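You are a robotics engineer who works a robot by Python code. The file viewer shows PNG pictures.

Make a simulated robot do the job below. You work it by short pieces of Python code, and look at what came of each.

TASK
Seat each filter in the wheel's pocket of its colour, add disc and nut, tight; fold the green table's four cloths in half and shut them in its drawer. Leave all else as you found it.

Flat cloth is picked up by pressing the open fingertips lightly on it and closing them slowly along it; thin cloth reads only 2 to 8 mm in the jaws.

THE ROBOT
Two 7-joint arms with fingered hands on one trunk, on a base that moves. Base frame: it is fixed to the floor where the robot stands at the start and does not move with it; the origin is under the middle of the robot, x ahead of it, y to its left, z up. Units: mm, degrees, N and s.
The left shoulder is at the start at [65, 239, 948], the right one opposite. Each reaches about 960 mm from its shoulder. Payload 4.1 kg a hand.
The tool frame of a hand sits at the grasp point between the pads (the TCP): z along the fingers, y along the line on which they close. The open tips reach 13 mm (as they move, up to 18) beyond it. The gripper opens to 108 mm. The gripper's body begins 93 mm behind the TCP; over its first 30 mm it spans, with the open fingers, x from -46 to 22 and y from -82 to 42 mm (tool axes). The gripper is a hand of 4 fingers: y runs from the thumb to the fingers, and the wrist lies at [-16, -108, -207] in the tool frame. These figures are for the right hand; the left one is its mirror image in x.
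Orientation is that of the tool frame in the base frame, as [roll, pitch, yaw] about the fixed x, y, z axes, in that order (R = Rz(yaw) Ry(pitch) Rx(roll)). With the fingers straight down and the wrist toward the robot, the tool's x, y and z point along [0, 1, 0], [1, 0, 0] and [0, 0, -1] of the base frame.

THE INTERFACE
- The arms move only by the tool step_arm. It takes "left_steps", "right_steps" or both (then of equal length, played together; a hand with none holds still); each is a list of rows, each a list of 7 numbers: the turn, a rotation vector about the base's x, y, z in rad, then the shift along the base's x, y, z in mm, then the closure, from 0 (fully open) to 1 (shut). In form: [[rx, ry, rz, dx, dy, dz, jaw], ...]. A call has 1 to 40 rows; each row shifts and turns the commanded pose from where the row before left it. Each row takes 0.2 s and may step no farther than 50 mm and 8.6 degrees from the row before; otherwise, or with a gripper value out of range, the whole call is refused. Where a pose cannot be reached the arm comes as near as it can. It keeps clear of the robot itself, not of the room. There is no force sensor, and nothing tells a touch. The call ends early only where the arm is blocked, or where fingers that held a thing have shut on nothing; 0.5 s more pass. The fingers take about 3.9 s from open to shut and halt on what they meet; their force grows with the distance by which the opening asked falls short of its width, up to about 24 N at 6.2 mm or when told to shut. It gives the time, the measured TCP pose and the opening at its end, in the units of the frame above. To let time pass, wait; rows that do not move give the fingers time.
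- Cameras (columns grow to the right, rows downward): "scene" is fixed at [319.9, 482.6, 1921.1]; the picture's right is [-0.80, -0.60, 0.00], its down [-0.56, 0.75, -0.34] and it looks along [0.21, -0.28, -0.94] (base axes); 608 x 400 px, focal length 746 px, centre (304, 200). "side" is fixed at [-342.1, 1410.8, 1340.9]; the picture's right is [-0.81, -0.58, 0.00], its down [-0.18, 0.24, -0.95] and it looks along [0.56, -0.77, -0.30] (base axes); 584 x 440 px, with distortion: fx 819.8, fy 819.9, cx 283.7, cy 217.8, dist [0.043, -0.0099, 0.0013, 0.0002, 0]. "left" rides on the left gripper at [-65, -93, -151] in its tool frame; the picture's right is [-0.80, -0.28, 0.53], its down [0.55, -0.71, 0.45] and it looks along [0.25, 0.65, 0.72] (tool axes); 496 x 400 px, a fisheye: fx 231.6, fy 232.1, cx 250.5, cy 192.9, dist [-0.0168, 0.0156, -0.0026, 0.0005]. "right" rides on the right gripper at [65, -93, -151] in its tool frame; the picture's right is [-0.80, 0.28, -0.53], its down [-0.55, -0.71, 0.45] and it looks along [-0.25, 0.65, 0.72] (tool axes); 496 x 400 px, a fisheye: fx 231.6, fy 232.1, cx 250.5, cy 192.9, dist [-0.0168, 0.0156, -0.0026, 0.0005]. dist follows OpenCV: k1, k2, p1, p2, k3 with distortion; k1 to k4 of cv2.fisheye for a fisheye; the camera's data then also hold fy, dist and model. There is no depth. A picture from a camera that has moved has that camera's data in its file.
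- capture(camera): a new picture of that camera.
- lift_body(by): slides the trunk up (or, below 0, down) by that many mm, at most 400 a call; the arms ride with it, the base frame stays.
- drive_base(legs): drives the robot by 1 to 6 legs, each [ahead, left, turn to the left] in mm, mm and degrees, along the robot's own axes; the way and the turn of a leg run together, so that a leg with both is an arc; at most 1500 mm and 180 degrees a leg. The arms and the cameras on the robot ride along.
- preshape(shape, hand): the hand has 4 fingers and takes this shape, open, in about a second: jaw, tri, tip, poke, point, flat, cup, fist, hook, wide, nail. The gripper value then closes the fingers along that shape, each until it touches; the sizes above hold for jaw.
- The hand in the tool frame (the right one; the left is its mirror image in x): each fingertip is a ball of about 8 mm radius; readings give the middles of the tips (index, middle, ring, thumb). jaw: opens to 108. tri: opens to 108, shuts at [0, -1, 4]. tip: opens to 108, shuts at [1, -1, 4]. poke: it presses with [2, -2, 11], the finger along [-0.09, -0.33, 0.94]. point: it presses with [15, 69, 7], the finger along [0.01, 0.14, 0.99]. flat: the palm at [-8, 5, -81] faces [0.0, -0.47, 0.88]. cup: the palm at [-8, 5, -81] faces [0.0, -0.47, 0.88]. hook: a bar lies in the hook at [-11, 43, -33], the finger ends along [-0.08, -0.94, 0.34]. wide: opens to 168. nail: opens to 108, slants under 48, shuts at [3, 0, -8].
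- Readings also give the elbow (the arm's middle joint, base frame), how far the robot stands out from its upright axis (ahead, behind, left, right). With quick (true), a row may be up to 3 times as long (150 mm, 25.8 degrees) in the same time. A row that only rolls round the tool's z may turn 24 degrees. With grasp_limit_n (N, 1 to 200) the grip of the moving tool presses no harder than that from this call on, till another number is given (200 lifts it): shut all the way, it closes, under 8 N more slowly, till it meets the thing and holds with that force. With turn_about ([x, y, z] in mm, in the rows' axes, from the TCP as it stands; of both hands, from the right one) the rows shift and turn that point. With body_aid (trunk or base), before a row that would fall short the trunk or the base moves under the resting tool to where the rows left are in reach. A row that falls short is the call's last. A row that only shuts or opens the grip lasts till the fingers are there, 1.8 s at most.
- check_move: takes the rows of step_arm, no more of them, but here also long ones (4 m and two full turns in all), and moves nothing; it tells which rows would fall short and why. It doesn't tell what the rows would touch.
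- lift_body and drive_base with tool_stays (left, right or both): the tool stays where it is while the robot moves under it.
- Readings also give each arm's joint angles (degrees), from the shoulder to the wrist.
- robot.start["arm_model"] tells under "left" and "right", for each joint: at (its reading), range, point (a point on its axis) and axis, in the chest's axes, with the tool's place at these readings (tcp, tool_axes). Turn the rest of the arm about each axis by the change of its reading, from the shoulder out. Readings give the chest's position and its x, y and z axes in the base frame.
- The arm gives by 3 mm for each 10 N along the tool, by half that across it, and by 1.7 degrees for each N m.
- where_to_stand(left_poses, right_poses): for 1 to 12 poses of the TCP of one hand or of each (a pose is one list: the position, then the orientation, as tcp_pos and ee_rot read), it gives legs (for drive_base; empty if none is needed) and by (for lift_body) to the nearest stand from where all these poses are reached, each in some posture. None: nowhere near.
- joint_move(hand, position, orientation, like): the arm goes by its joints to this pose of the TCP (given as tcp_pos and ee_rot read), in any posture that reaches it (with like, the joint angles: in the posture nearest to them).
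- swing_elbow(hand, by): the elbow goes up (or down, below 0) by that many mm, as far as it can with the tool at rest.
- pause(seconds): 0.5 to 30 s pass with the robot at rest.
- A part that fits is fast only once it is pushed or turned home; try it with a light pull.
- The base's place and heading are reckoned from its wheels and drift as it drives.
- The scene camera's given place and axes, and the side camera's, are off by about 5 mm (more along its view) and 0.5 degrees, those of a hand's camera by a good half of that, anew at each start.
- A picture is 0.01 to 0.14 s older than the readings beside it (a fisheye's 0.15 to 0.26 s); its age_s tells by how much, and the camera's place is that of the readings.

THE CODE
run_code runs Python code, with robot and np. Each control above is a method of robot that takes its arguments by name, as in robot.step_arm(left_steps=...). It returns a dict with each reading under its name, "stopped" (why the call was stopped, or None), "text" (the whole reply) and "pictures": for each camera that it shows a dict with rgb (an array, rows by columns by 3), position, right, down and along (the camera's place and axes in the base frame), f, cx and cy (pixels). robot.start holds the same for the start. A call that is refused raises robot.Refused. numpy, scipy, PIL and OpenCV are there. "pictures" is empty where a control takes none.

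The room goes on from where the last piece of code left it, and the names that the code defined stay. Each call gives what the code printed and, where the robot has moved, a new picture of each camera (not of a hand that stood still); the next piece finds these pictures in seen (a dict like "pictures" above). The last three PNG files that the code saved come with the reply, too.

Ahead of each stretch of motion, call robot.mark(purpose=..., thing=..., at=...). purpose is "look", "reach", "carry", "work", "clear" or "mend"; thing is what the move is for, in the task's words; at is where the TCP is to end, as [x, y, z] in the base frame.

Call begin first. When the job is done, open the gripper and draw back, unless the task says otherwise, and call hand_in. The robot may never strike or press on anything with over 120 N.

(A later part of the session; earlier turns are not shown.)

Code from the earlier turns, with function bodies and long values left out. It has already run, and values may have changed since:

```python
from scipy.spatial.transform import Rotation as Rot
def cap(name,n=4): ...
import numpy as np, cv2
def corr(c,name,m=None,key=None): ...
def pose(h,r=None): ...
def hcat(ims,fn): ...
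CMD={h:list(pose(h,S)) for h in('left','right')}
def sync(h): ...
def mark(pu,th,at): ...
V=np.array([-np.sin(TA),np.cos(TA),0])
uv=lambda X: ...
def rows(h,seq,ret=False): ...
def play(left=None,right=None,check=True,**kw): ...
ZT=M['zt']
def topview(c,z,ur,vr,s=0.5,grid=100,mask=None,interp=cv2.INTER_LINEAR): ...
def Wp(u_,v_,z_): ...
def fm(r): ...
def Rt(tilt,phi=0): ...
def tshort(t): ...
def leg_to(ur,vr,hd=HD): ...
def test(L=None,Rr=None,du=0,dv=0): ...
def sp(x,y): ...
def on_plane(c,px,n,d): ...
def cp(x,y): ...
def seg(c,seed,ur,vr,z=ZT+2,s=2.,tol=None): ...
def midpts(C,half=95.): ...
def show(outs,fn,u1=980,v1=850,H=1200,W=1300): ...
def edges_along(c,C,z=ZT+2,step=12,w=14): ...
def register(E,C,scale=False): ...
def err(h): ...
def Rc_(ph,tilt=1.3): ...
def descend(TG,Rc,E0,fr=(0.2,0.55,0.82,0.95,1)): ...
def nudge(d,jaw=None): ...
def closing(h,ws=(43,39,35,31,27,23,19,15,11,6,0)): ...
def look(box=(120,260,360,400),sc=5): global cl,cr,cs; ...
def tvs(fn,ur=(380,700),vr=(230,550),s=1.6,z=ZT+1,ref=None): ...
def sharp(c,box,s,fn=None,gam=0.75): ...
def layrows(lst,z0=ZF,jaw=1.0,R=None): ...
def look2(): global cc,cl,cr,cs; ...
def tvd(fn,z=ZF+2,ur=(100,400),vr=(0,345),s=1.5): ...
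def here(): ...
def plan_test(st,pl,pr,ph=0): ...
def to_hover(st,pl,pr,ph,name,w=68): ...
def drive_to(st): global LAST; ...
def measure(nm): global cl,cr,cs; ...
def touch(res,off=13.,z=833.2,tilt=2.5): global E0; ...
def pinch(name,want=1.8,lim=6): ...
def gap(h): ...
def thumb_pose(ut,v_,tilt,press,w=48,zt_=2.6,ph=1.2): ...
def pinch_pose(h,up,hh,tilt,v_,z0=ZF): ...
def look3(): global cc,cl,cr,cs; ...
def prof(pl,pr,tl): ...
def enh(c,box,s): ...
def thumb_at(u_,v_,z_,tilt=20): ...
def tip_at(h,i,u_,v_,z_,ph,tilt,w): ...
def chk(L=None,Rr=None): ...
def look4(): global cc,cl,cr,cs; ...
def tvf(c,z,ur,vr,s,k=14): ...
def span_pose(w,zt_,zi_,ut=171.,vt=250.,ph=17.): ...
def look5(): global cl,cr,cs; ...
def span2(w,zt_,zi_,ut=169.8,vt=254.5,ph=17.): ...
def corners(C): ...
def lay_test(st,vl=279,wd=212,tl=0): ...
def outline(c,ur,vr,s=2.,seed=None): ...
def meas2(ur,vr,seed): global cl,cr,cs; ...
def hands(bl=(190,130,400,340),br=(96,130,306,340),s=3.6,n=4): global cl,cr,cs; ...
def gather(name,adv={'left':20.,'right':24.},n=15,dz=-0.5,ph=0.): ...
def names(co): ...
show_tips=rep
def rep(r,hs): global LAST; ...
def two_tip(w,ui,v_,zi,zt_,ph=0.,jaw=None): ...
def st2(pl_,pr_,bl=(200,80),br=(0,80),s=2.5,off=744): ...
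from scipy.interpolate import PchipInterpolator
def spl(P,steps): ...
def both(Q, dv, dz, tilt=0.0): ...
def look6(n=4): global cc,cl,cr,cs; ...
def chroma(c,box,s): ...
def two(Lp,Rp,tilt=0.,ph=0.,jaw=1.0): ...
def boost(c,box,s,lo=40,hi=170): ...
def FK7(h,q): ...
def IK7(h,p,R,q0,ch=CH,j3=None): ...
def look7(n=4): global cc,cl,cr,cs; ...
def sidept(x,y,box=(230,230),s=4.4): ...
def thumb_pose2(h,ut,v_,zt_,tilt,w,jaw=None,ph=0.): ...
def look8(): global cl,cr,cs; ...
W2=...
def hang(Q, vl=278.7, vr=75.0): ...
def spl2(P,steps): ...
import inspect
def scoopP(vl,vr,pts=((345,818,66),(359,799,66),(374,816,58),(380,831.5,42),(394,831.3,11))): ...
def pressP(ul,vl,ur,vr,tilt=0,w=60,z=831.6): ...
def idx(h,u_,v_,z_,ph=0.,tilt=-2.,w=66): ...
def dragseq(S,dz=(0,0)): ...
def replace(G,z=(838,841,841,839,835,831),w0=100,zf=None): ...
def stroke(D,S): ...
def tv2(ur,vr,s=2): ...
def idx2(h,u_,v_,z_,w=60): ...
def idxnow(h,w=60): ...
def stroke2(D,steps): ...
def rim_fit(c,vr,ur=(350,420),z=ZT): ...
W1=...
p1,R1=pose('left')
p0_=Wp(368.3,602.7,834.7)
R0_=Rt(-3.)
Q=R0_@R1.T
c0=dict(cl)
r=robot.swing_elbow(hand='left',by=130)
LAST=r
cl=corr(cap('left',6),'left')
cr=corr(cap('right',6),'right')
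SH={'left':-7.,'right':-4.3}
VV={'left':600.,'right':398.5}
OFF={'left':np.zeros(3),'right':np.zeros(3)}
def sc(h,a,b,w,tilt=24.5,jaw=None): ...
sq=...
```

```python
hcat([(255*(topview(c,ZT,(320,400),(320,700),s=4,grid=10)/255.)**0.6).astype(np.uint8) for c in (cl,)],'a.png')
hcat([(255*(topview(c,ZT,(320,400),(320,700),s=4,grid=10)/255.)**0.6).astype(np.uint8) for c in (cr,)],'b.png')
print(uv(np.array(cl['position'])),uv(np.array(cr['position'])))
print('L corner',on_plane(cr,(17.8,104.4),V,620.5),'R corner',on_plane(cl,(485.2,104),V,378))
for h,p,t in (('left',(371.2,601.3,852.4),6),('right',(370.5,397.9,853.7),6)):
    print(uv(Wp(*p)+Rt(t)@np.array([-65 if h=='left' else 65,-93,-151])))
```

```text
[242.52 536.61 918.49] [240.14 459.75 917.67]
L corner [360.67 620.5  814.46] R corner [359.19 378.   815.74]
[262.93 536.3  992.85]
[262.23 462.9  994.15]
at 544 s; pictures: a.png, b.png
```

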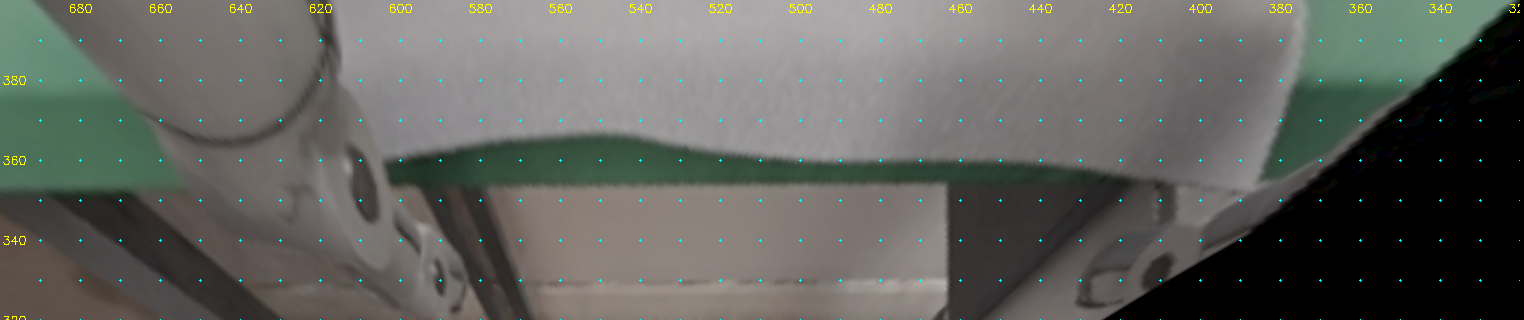

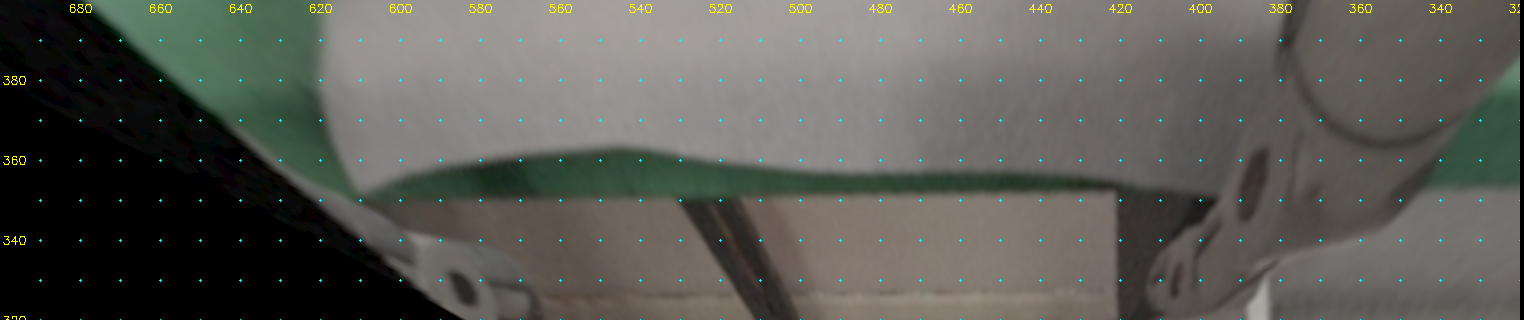

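```python
OFF={h:err(h)*0.8 for h in SH}; SH={'left':-6.3,'right':-4.0}
mark('work','grey cloth: take its edge',sc('left',394,831.3,11)[0])
sq={h:[sc(h,*p) for p in [(364,799,66)]+W1[5:]] for h in SH}
play(**sq,grasp_limit_n=5); show_tips()
look8()
```

```text
left t 546.3 tcp [399.1 599.5 846.1] err [ 0.1 -1.3  0.7] w 42.7 gap 57.6 elb [ -12.  857. 1070.]
right t 546.3 tcp [401.3 398.4 846. ] err [ 0.4 -1.4  0.1] w 41.8 gap 56.8 elb [ 158.   85. 1140.]
left [-0.3, 28.0, 4.2] [2.5, -29.5, 2.7] tcp [399.1 599.5 846.1] err [ 0.1 -1.3  0.7] I [426.4 599.2 853.8] T [373.4 602.  831.5] gap 57.6
right [-0.1, 26.7, 4.1] [-2.3, -30.0, 3.1] tcp [401.3 398.4 846. ] err [ 0.4 -1.4  0.1] I [427.3 398.3 853.3] T [375.3 396.1 830.7] gap 56.8
at 547 s; pictures: scene, right, left, side, h.png, a.png
```

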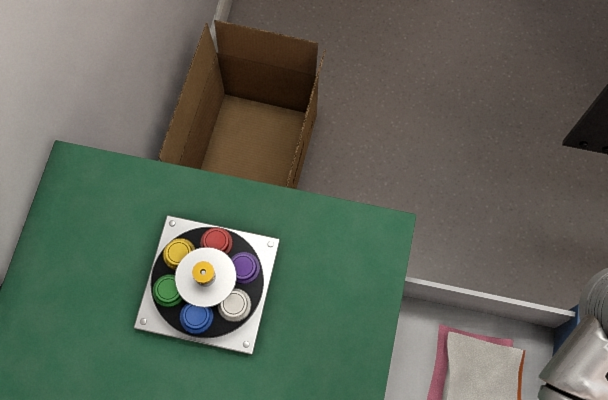

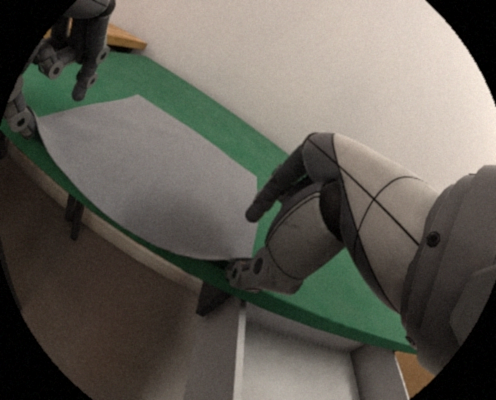

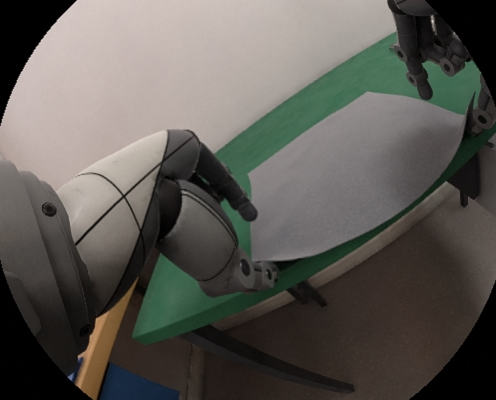

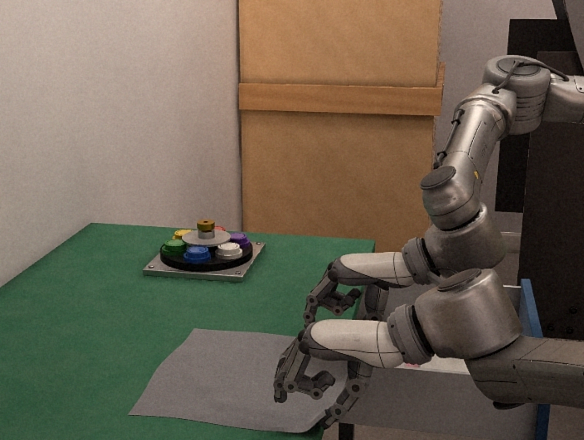

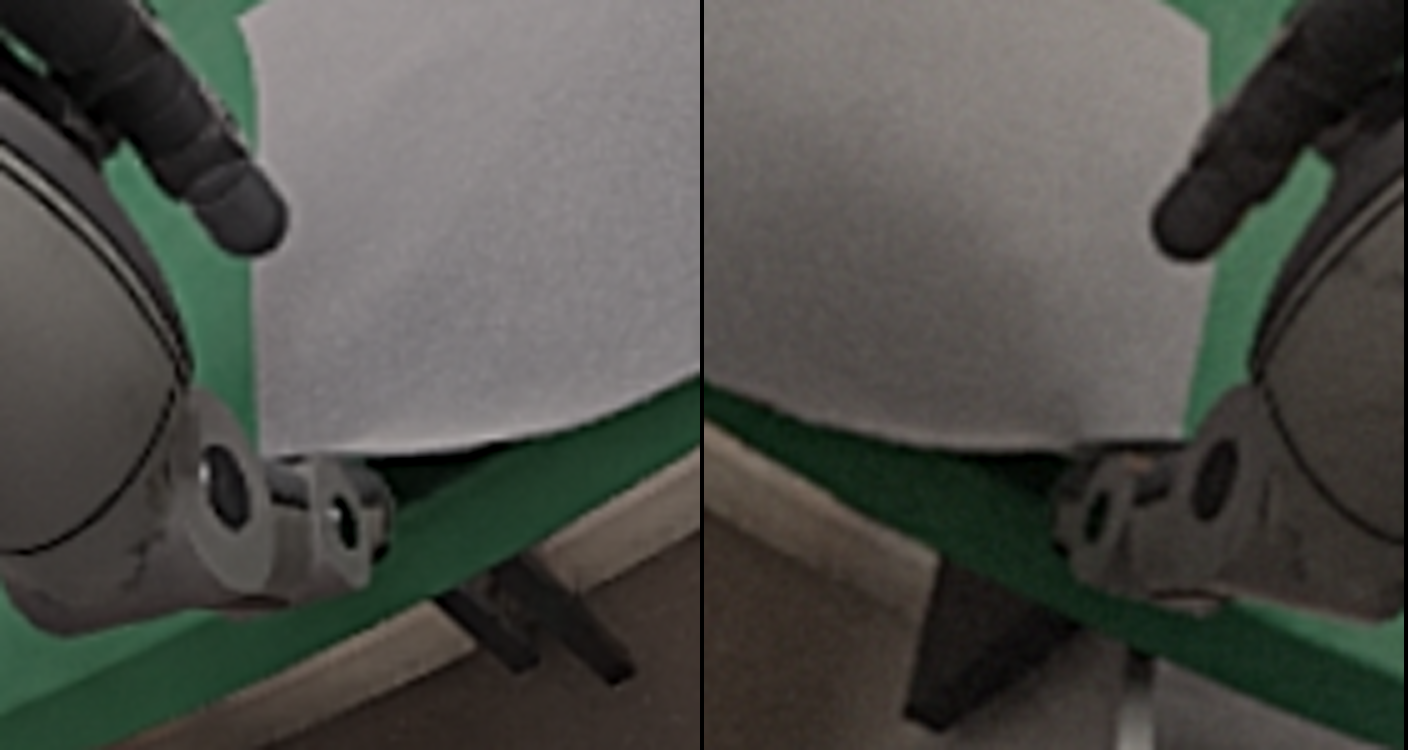

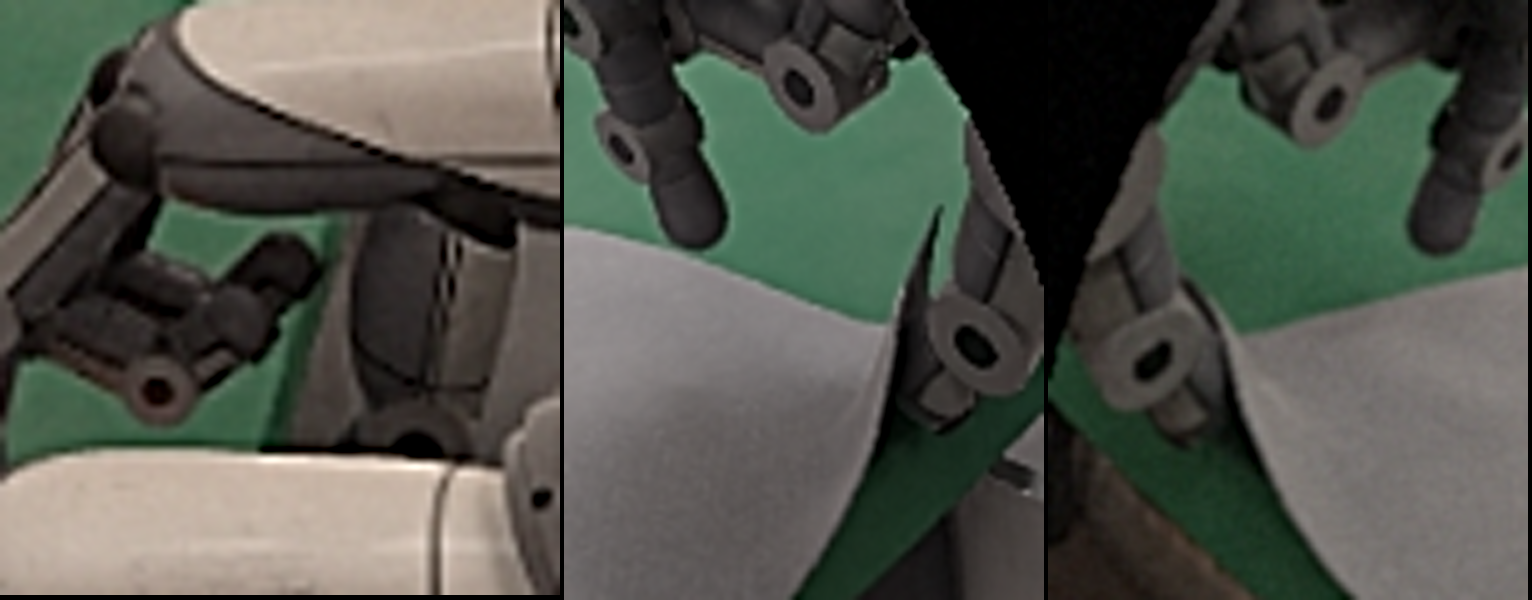

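```python
sq={h:[sc(h,*p) for p in W2]+[sc(h,394.2,831.3,5.5),sc(h,394.2,831.3,2,jaw=1.0),sc(h,394.2,831.3,2,jaw=1.0),sc(h,394.2,831.3,2,jaw=1.0)] for h in SH}
play(**sq,grasp_limit_n=5); show_tips()
look8()
```

```text
left t 550.6 tcp [394.8 599.8 838.2] err [-0.3 -1.2  1.3] w 0.0 gap 17.0 elb [ -14.  858. 1064.]
right t 550.6 tcp [397.5 398.5 837.8] err [ 0.4 -1.2  0.4] w 11.4 gap 17.0 elb [ 158.   87. 1136.]
left [-1.8, 8.2, 6.1] [-1.2, -8.7, 4.7] tcp [394.8 599.8 838.2] err [-0.3 -1.2  1.3] I [404.8 598.  836. ] T [388.8 598.6 830.3] gap 17.0
right [2.4, 8.1, 2.0] [1.1, -8.8, 1.7] tcp [397.5 398.5 837.8] err [ 0.4 -1.2  0.4] I [405.7 400.9 839.3] T [390.2 399.6 832.6] gap 17.0
at 552 s; pictures: scene, right, left, side, h.png, a.png
```

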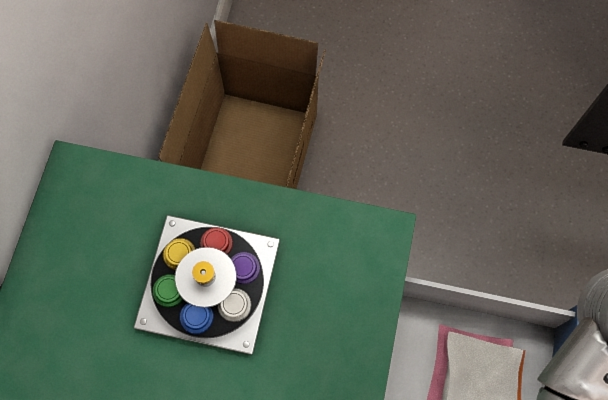

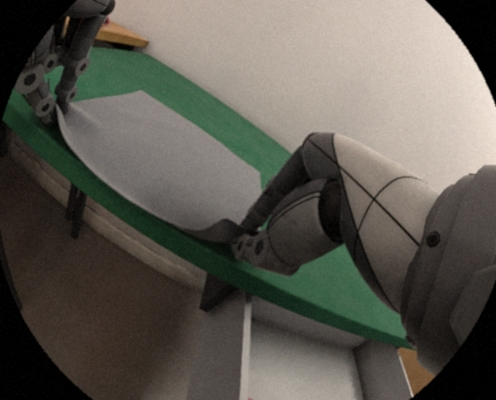

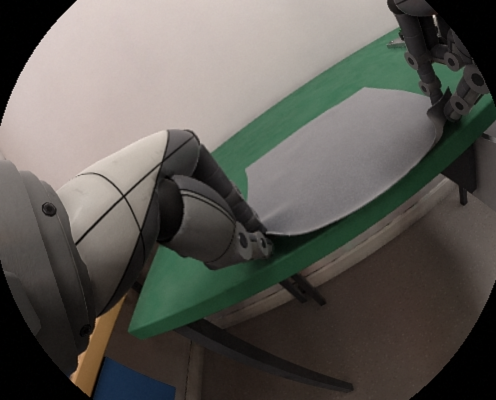

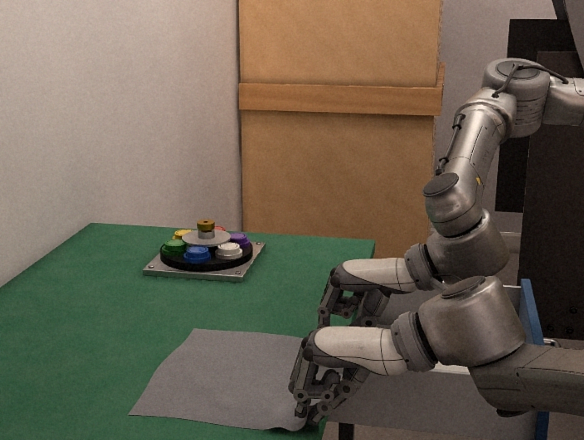

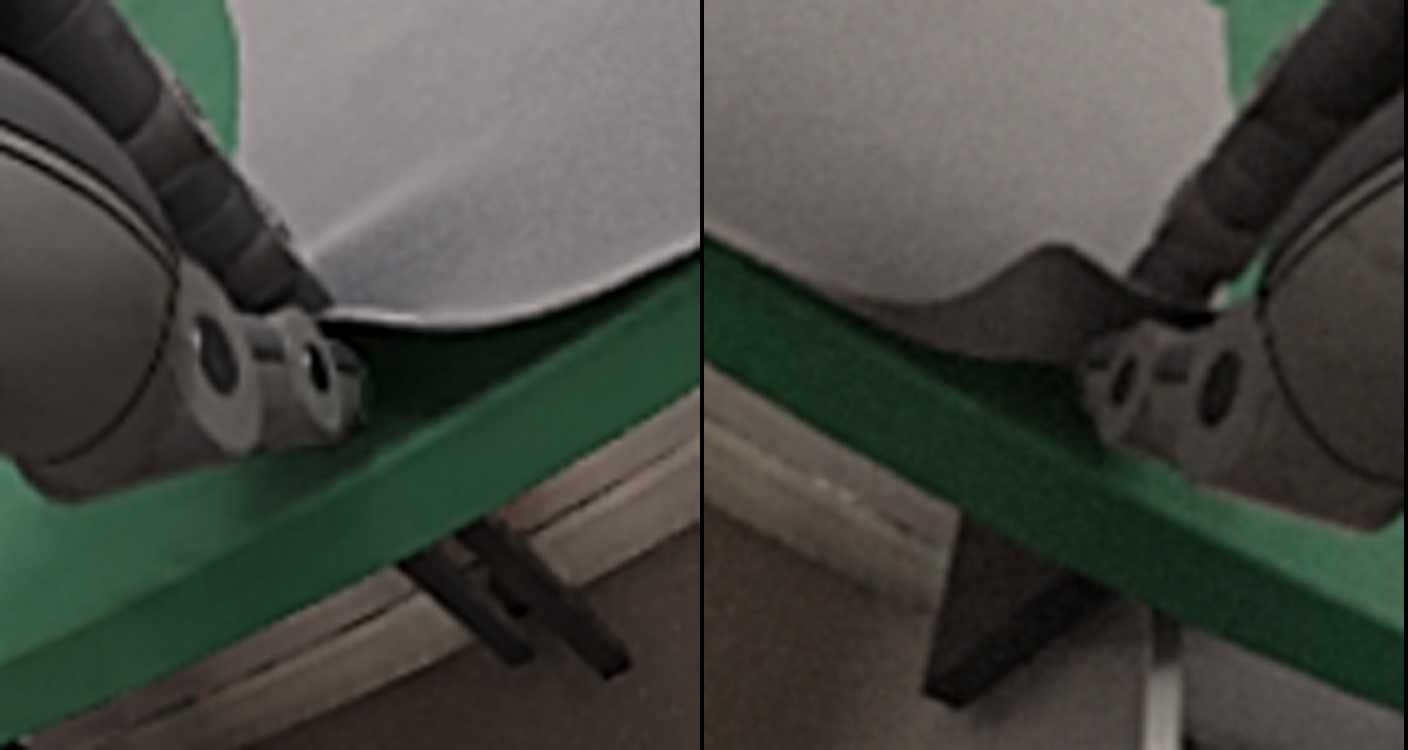

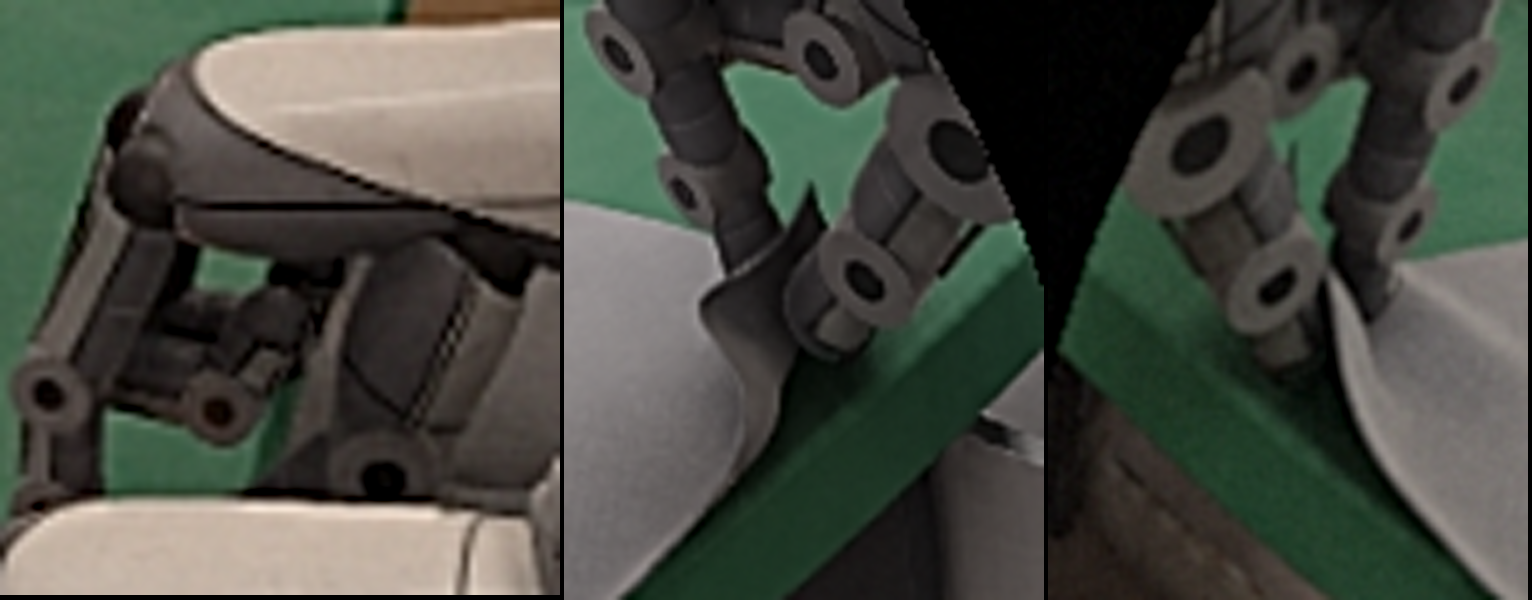

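```python
mark('carry','grey cloth',Wp(186,181,950))
sq={h:[] for h in SH}
for (a,b,t),dv in zip([(396.5,838,24.5),(397.5,847,24),(399,860,23),(400,876,21.5),(400,894,19.5),(399.5,908,18),(399,914,17.5)],(0,0.2,0.4,0.6,0.8,1,1)):
    s=hang([(a,b,t)],600+dv,398.5-dv)
    for h in sq: sq[h].append((s[h][0][0]-OFF[h],s[h][0][1],1.0))
play(**sq); show_tips()
look7()
```

```text
left t 554.4 tcp [398.3 600.8 919. ] err [-0.4 -1.1  1.4] w 0.0 gap 12.5 elb [  -9.  855. 1136.]
right t 554.4 tcp [398.7 397.6 918. ] err [ 0.4 -1.2 -0.2] w 4.4 gap 15.6 elb [ 152.   71. 1185.]
left [-2.7, 5.0, 4.9] [-1.0, -7.3, 3.8] tcp [398.3 600.8 919. ] err [-0.4 -1.1  1.4] I [404.6 598.2 915.8] T [392.5 599.9 913.2] gap 12.5
right [1.9, 6.7, 4.3] [0.7, -8.7, 2.5] tcp [398.7 397.6 918. ] err [ 0.4 -1.2 -0.2] I [406.4 399.4 915.9] T [391.1 398.3 913. ] gap 15.6
at 556 s; pictures: scene, right, left, side, h.png, s.png
```

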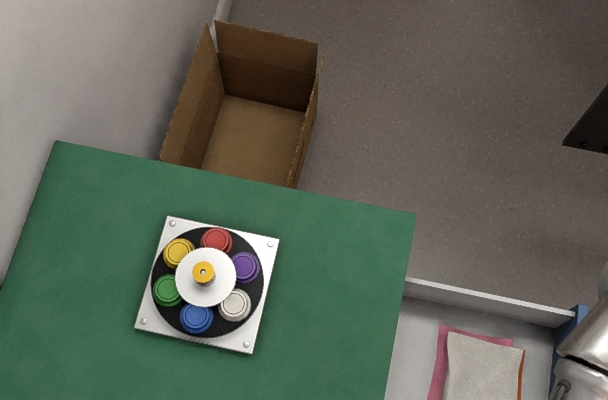

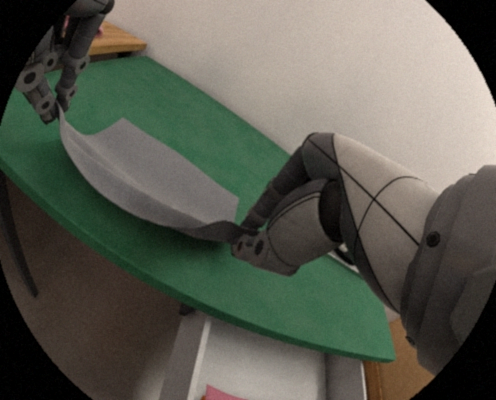

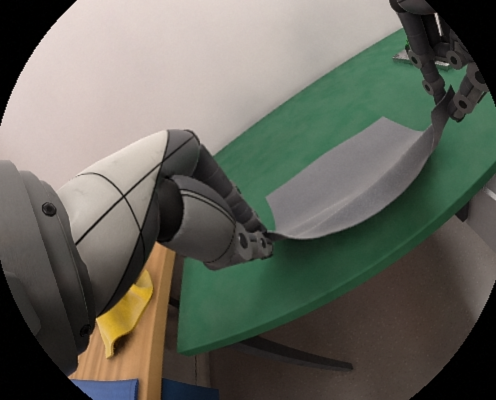

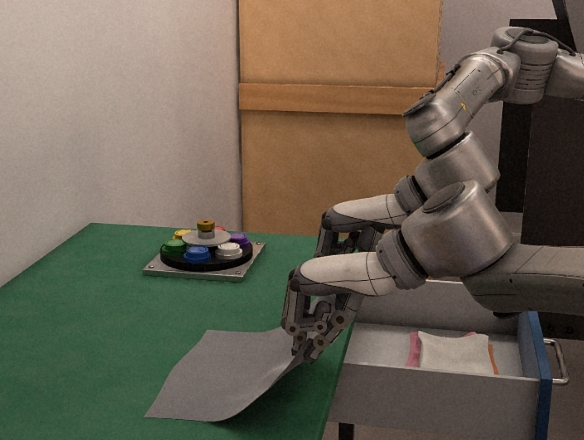

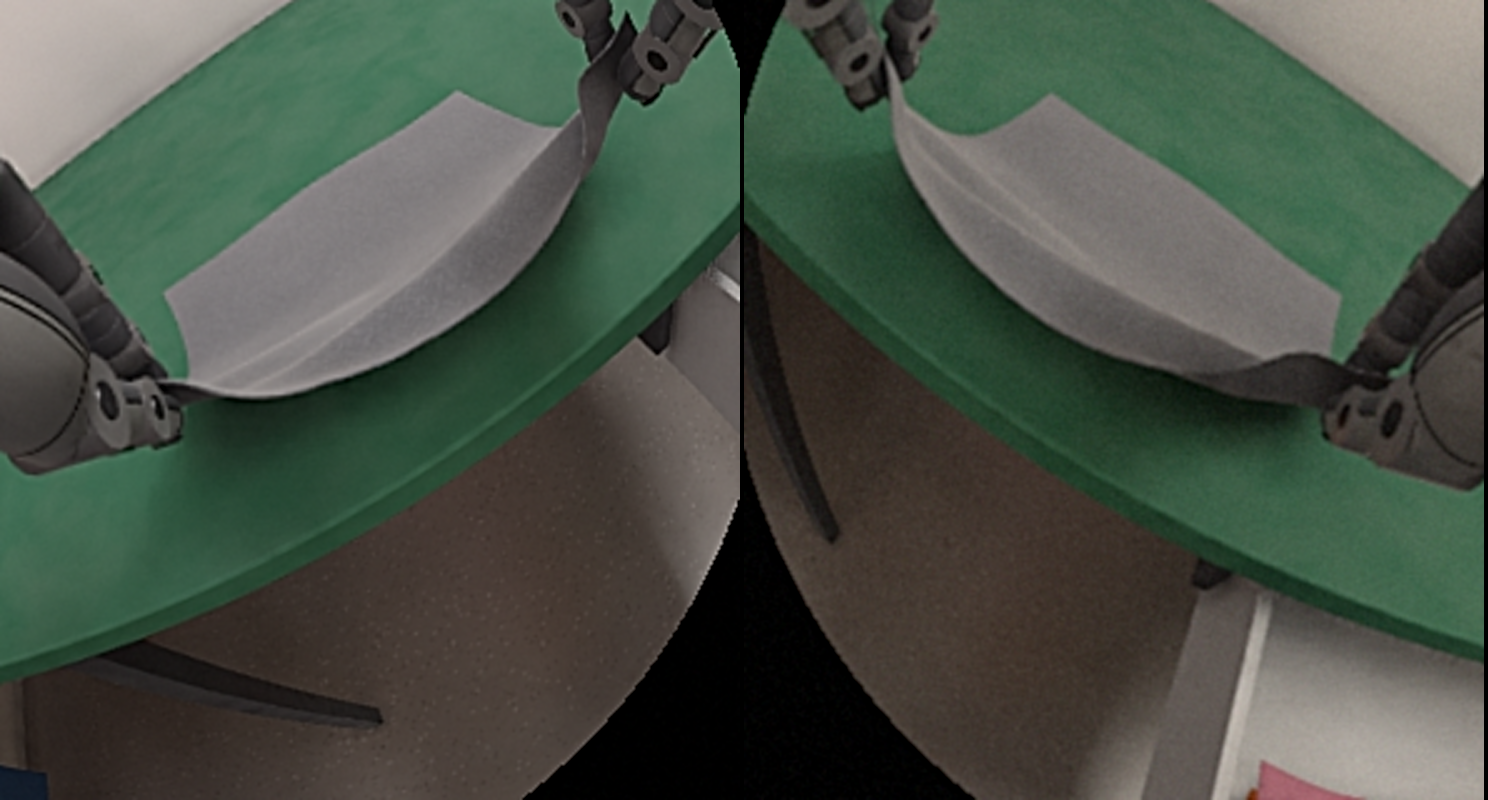

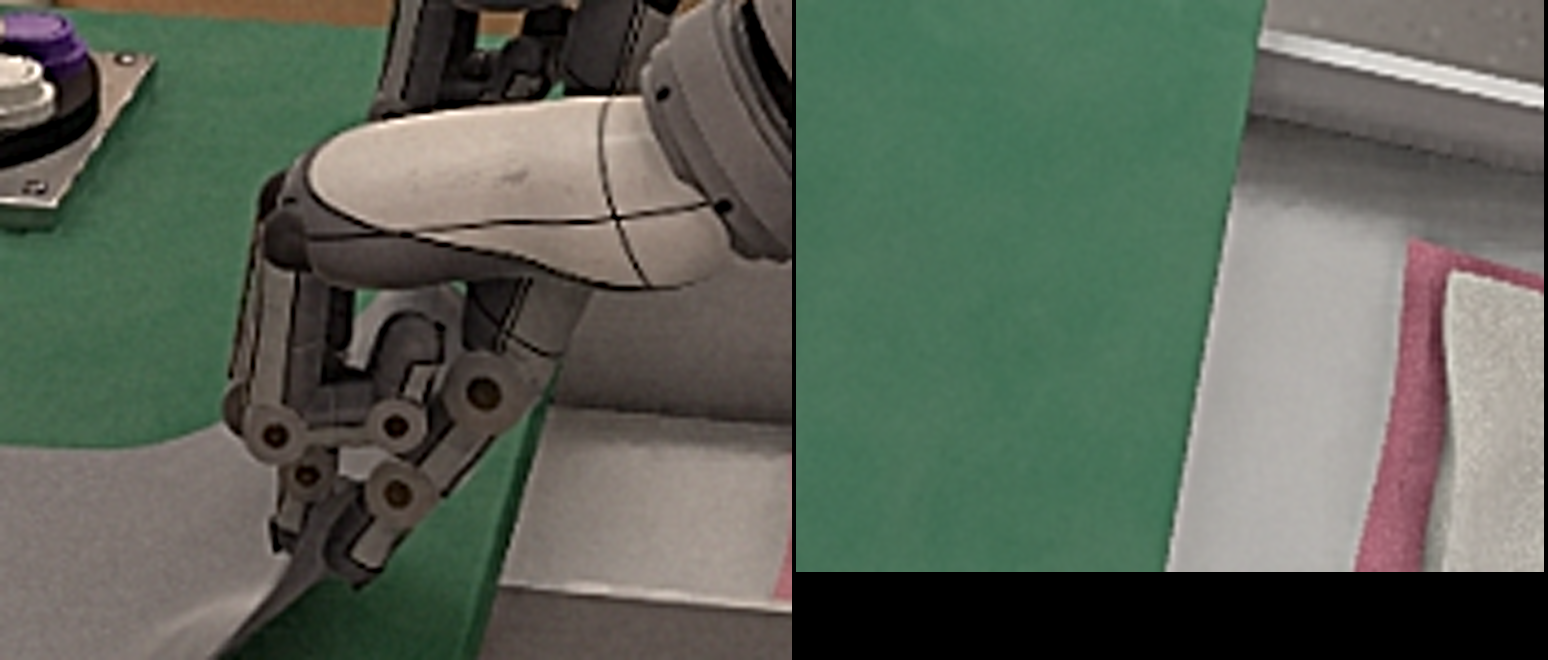

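```python
cl=corr(cap('left',8),'left'); cr=corr(cap('right',8),'right'); cs=corr(cap('side',8),'side')
hcat([sharp(cl,(235,205,305,265),9,gam=0.6),sharp(cr,(200,205,270,265),9,gam=0.6)],'a.png')
hcat([sharp(cl,(410,65,480,150),9,gam=0.6),sharp(cr,(25,65,95,150),9,gam=0.6)],'b.png')
hcat([sharp(cs,(270,315,335,385),11,gam=0.6)],'c.png')
```

```text
at 561 s; pictures: a.png, b.png, c.png
```

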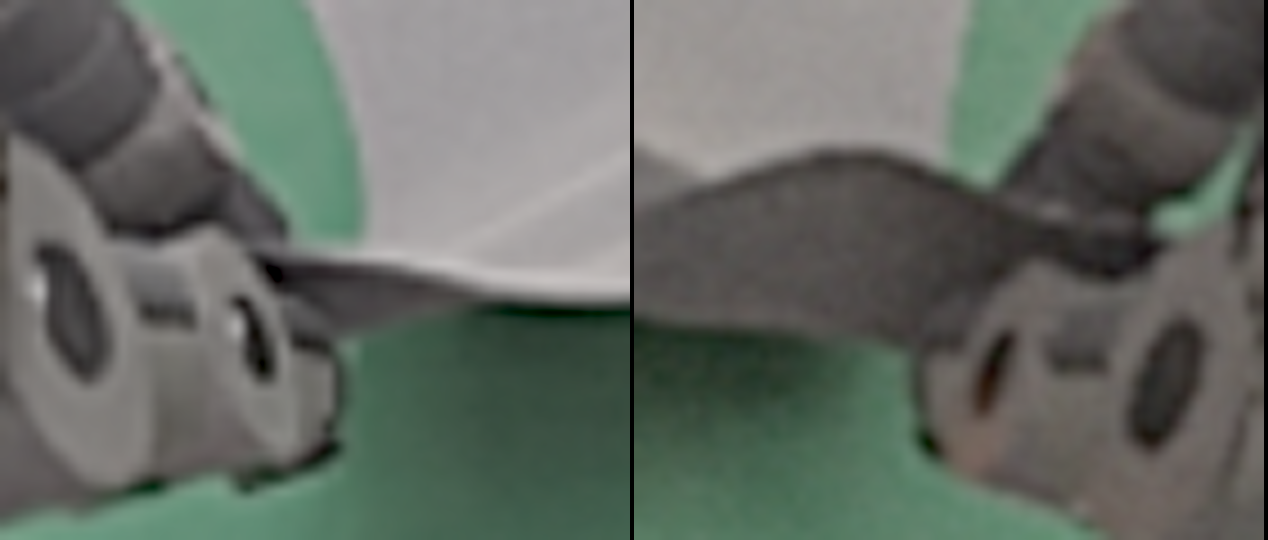

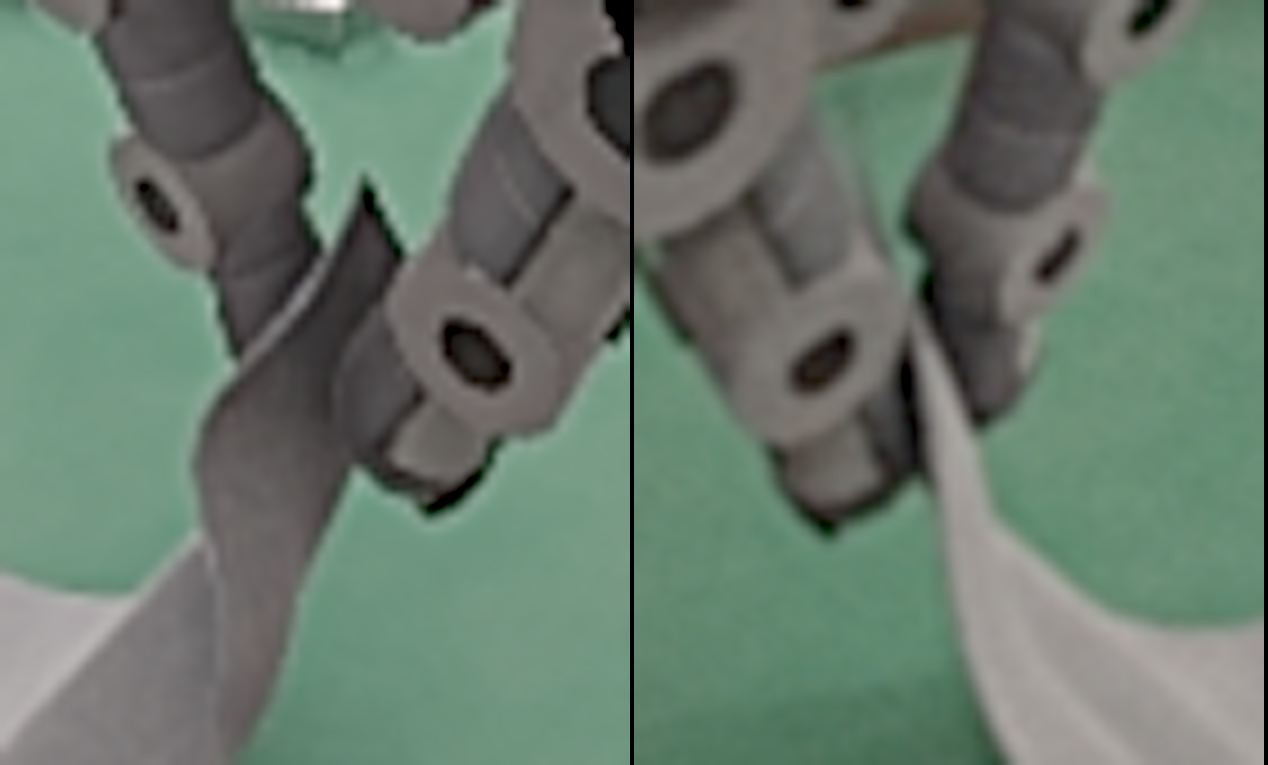

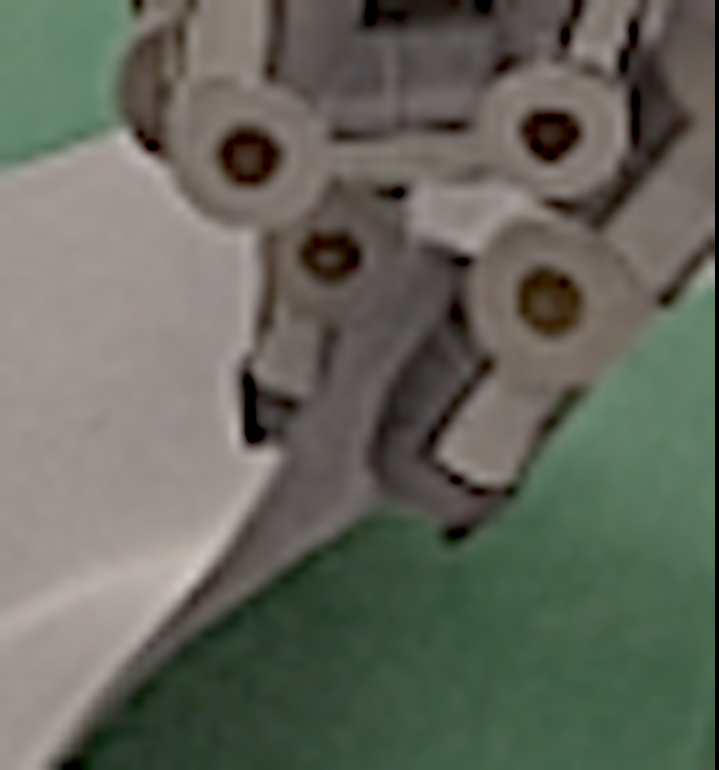

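```python
K=np.array([(399,914,0,17.5),(398,955,0,13),(388,1015,-8,7.5),(358,1056,-70,3.5),(305,1062,-190,1),(250,1048,-285,0),(212,1018,-315,0),(194,985,-319,0),(190,968,-319,0)],float)
s_=np.r_[0,np.cumsum(np.linalg.norm(np.diff(K[:,:3],axis=0),axis=1))]; f=PchipInterpolator(s_,K)
st_=[4,9,14,18]+[21]*21+[18,15,12,9,6,3]; t_=np.cumsum(st_)/np.sum(st_)*s_[-1]; print(s_[-1],np.sum(st_))
sq={h:[] for h in SH}
for a,b,dv,t in f(t_):
    s=hang([(a,b,t)],601+dv,397.5+dv)
    for h in sq: sq[h].append((s[h][0][0]-OFF[h],s[h][0][1],1.0))
print(chk(sq['left'],sq['right'])[:600])
```

```text
536.7240924058772 549
every row is in reach
left fingertips at the last pose, as now bent (base frame): [[67.0, 335.0, 968.0], [54.0, 342.0, 1035.0], [45.0, 357.0, 1042.0], [54.0, 331.0, 968.0]]
right fingertips at the last pose, as now bent (base frame): [[148.0, 154.0, 968.0], [144.0, 139.0, 1033.0], [149.0, 122.0, 1042.0], [134.0, 146.0, 969.0]]
at 563 s; pictures: scene, side
```

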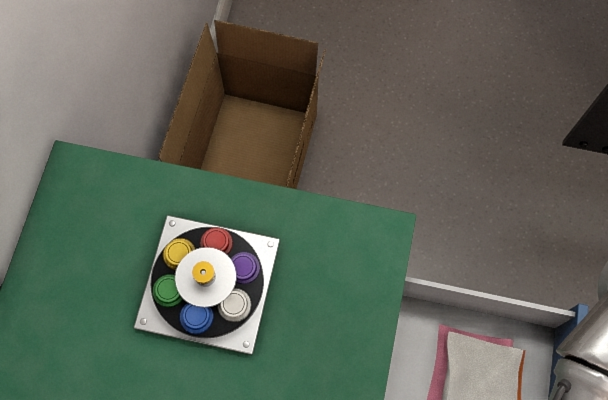

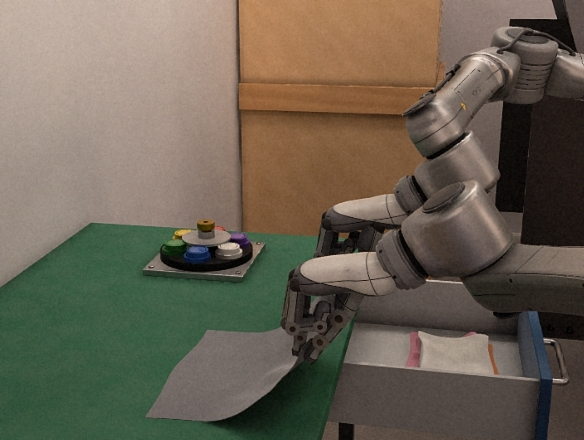

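```python
sq={h:[] for h in SH}
for i,(a,b,dv,t) in enumerate(f(t_)):
    e=1.3*min(1,(i+1)/5)
    s=hang([(a,b,t)],601+dv-e,397.5+dv+e)
    for h in sq: sq[h].append((s[h][0][0]-OFF[h],s[h][0][1],1.0))
play(**sq); show_tips()
look6()
```

```text
left t 572.3 tcp [190.7 280.6 972.9] err [-0.4 -1.1  1.4] w 0.0 gap 13.2 elb [ 121.  634. 1239.]
right t 572.3 tcp [190.9  79.9 972. ] err [ 0.2 -1.2 -0.1] w 4.4 gap 15.6 elb [ -40. -244. 1219.]
left [-1.8, 5.8, 5.4] [-1.0, -7.3, 3.8] tcp [190.7 280.6 972.9] err [-0.4 -1.1  1.4] I [196.4 278.8 967.5] T [183.3 279.6 969.1] gap 13.2
right [1.9, 6.7, 4.3] [0.7, -8.7, 2.5] tcp [190.9  79.9 972. ] err [ 0.2 -1.2 -0.1] I [197.7  81.8 967.7] T [182.2  80.6 969.5] gap 15.6
at 574 s; pictures: scene, right, left, side, h.png, s.png
```

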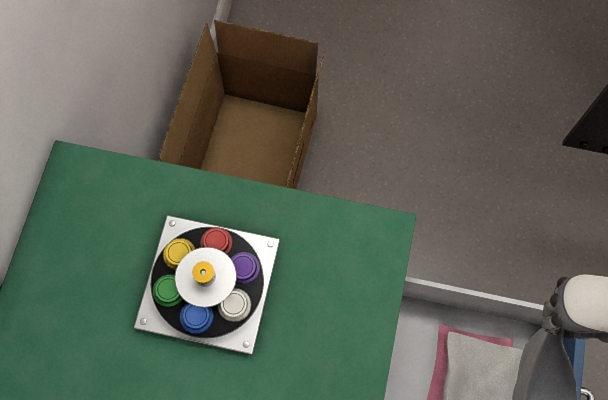

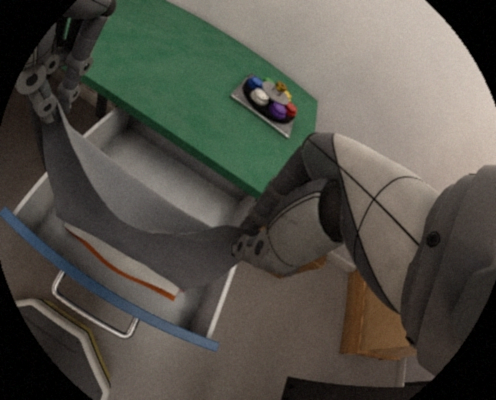

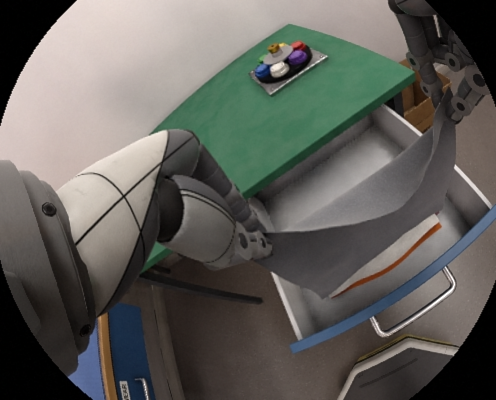

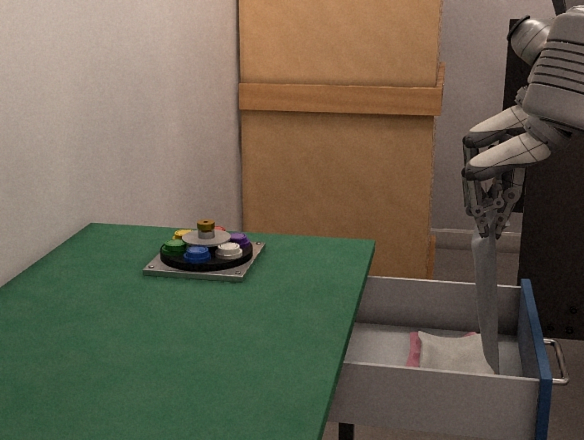

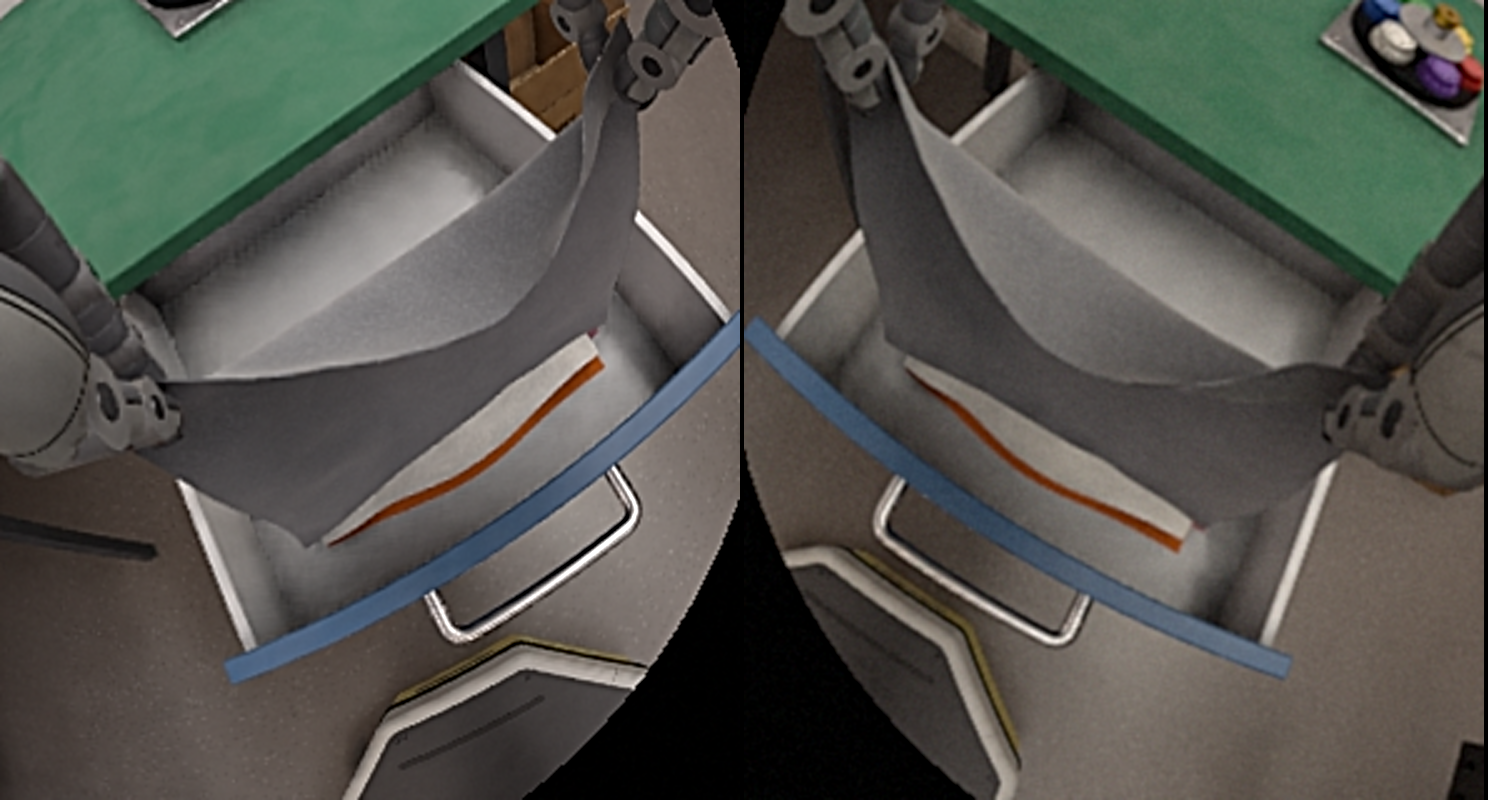

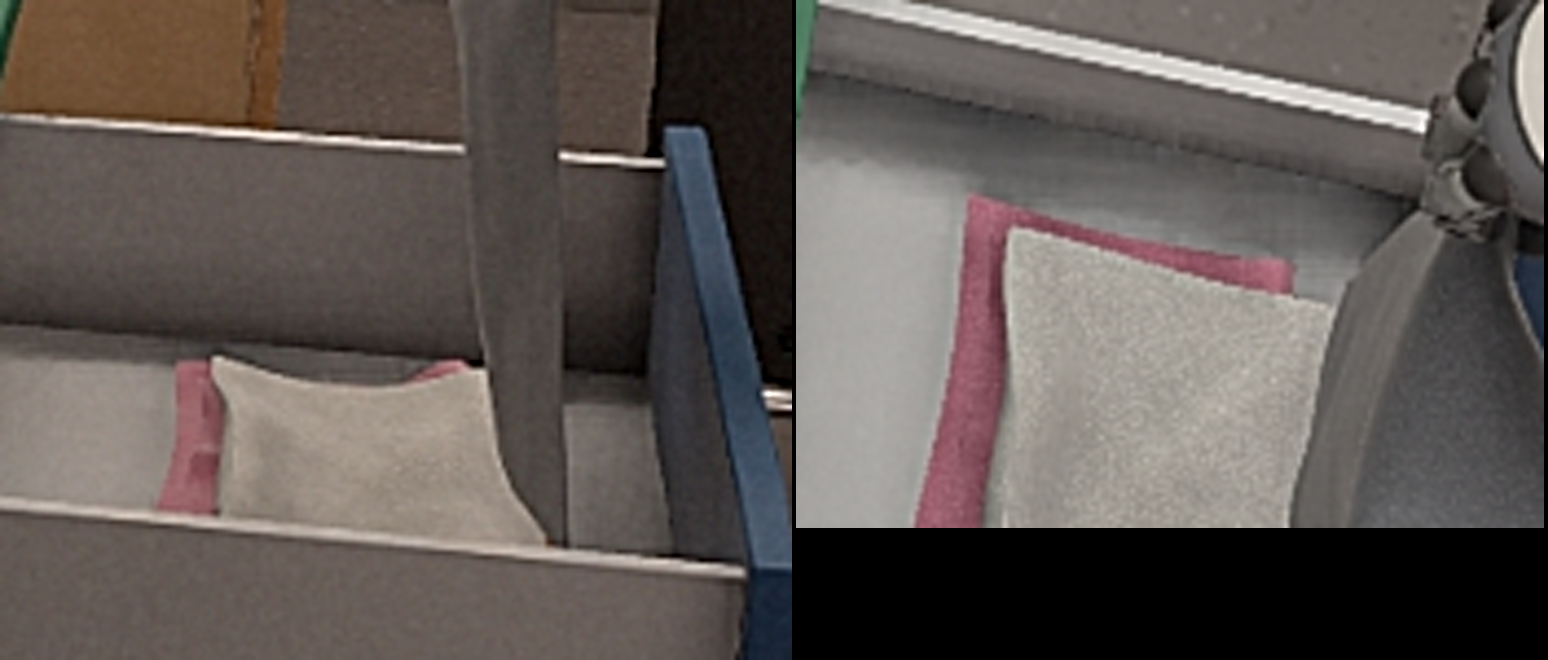

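```python
print('botL',st2((310,547),(884,338)),'botR',st2((604,321),(1213,529)))
print('orL',st2((329,546),(906,368)),'orR',st2((604,367),(1180,551)))
print('whL',st2((322,542),(905,360)),'whR',st2((596,354),(1185,540)))
print('front',st2((224,664),(757,315)),st2((740,312),(1292,660)))
for px in ((345,515),(380,486),(420,455),(470,412),(520,371),(570,341)):
    print(px,on_plane(cl,(200+(px[0]+.5)/2.5-.5,80+(px[1]+.5)/2.5-.5),np.array([0,0,1.]),733).round())
```

```text
botL (array([158.7, 295.2, 766.3]), np.float64(0.0)) botR (array([182.9,  45.8, 721.5]), np.float64(0.4))
orL (array([164.8, 298.2, 691. ]), np.float64(0.1)) orR (array([162.8,  53.3, 684.7]), np.float64(0.5))
whL (array([168.7, 300.6, 696.5]), np.float64(0.2)) whR (array([172.8,  54. , 688.9]), np.float64(0.0))
front (array([111.1, 367. , 785.7]), np.float64(0.1)) (array([117. , -40.3, 732.9]), np.float64(0.0))
(345, 515) [172. 272. 733.]
(380, 486) [177. 242. 733.]
(420, 455) [181. 209. 733.]
(470, 412) [187. 166. 733.]
(520, 371) [189. 122. 733.]
(570, 341) [184.  80. 733.]
at 574 s; pictures: none, as the robot has not moved
```

```python
pL=lambda x,y:(200+(x+.5)/2.5-.5,80+(y+.5)/2.5-.5); pR=lambda x,y:((x-744+.5)/2.5-.5,80+(y+.5)/2.5-.5)
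for v_ in (296,301,306): print('L',on_plane(cr,pR(884,338),V,v_).round(),on_plane(cl,pL(310,547),V,v_).round())
for v_ in (48,53,58): print('R',on_plane(cl,pL(604,321),V,v_).round(),on_plane(cr,pR(1213,529),V,v_).round())
hcat([sharp(cl,(305,275,350,310),10,gam=0.6),sharp(cr,(40,200,85,235),10,gam=0.6)],'a.png')
hcat([sharp(cl,(420,190,465,235),10,gam=0.6),sharp(cr,(160,270,205,315),10,gam=0.6)],'b.png')
```

```text
L [159. 296. 764.] [159. 296. 762.]
L [161. 301. 753.] [163. 301. 739.]
L [163. 306. 741.] [167. 306. 716.]
R [181.  48. 726.] [182.  48. 731.]
R [179.  53. 738.] [177.  53. 752.]
R [176.  58. 750.] [173.  58. 773.]
at 574 s; pictures: a.png, b.png
```

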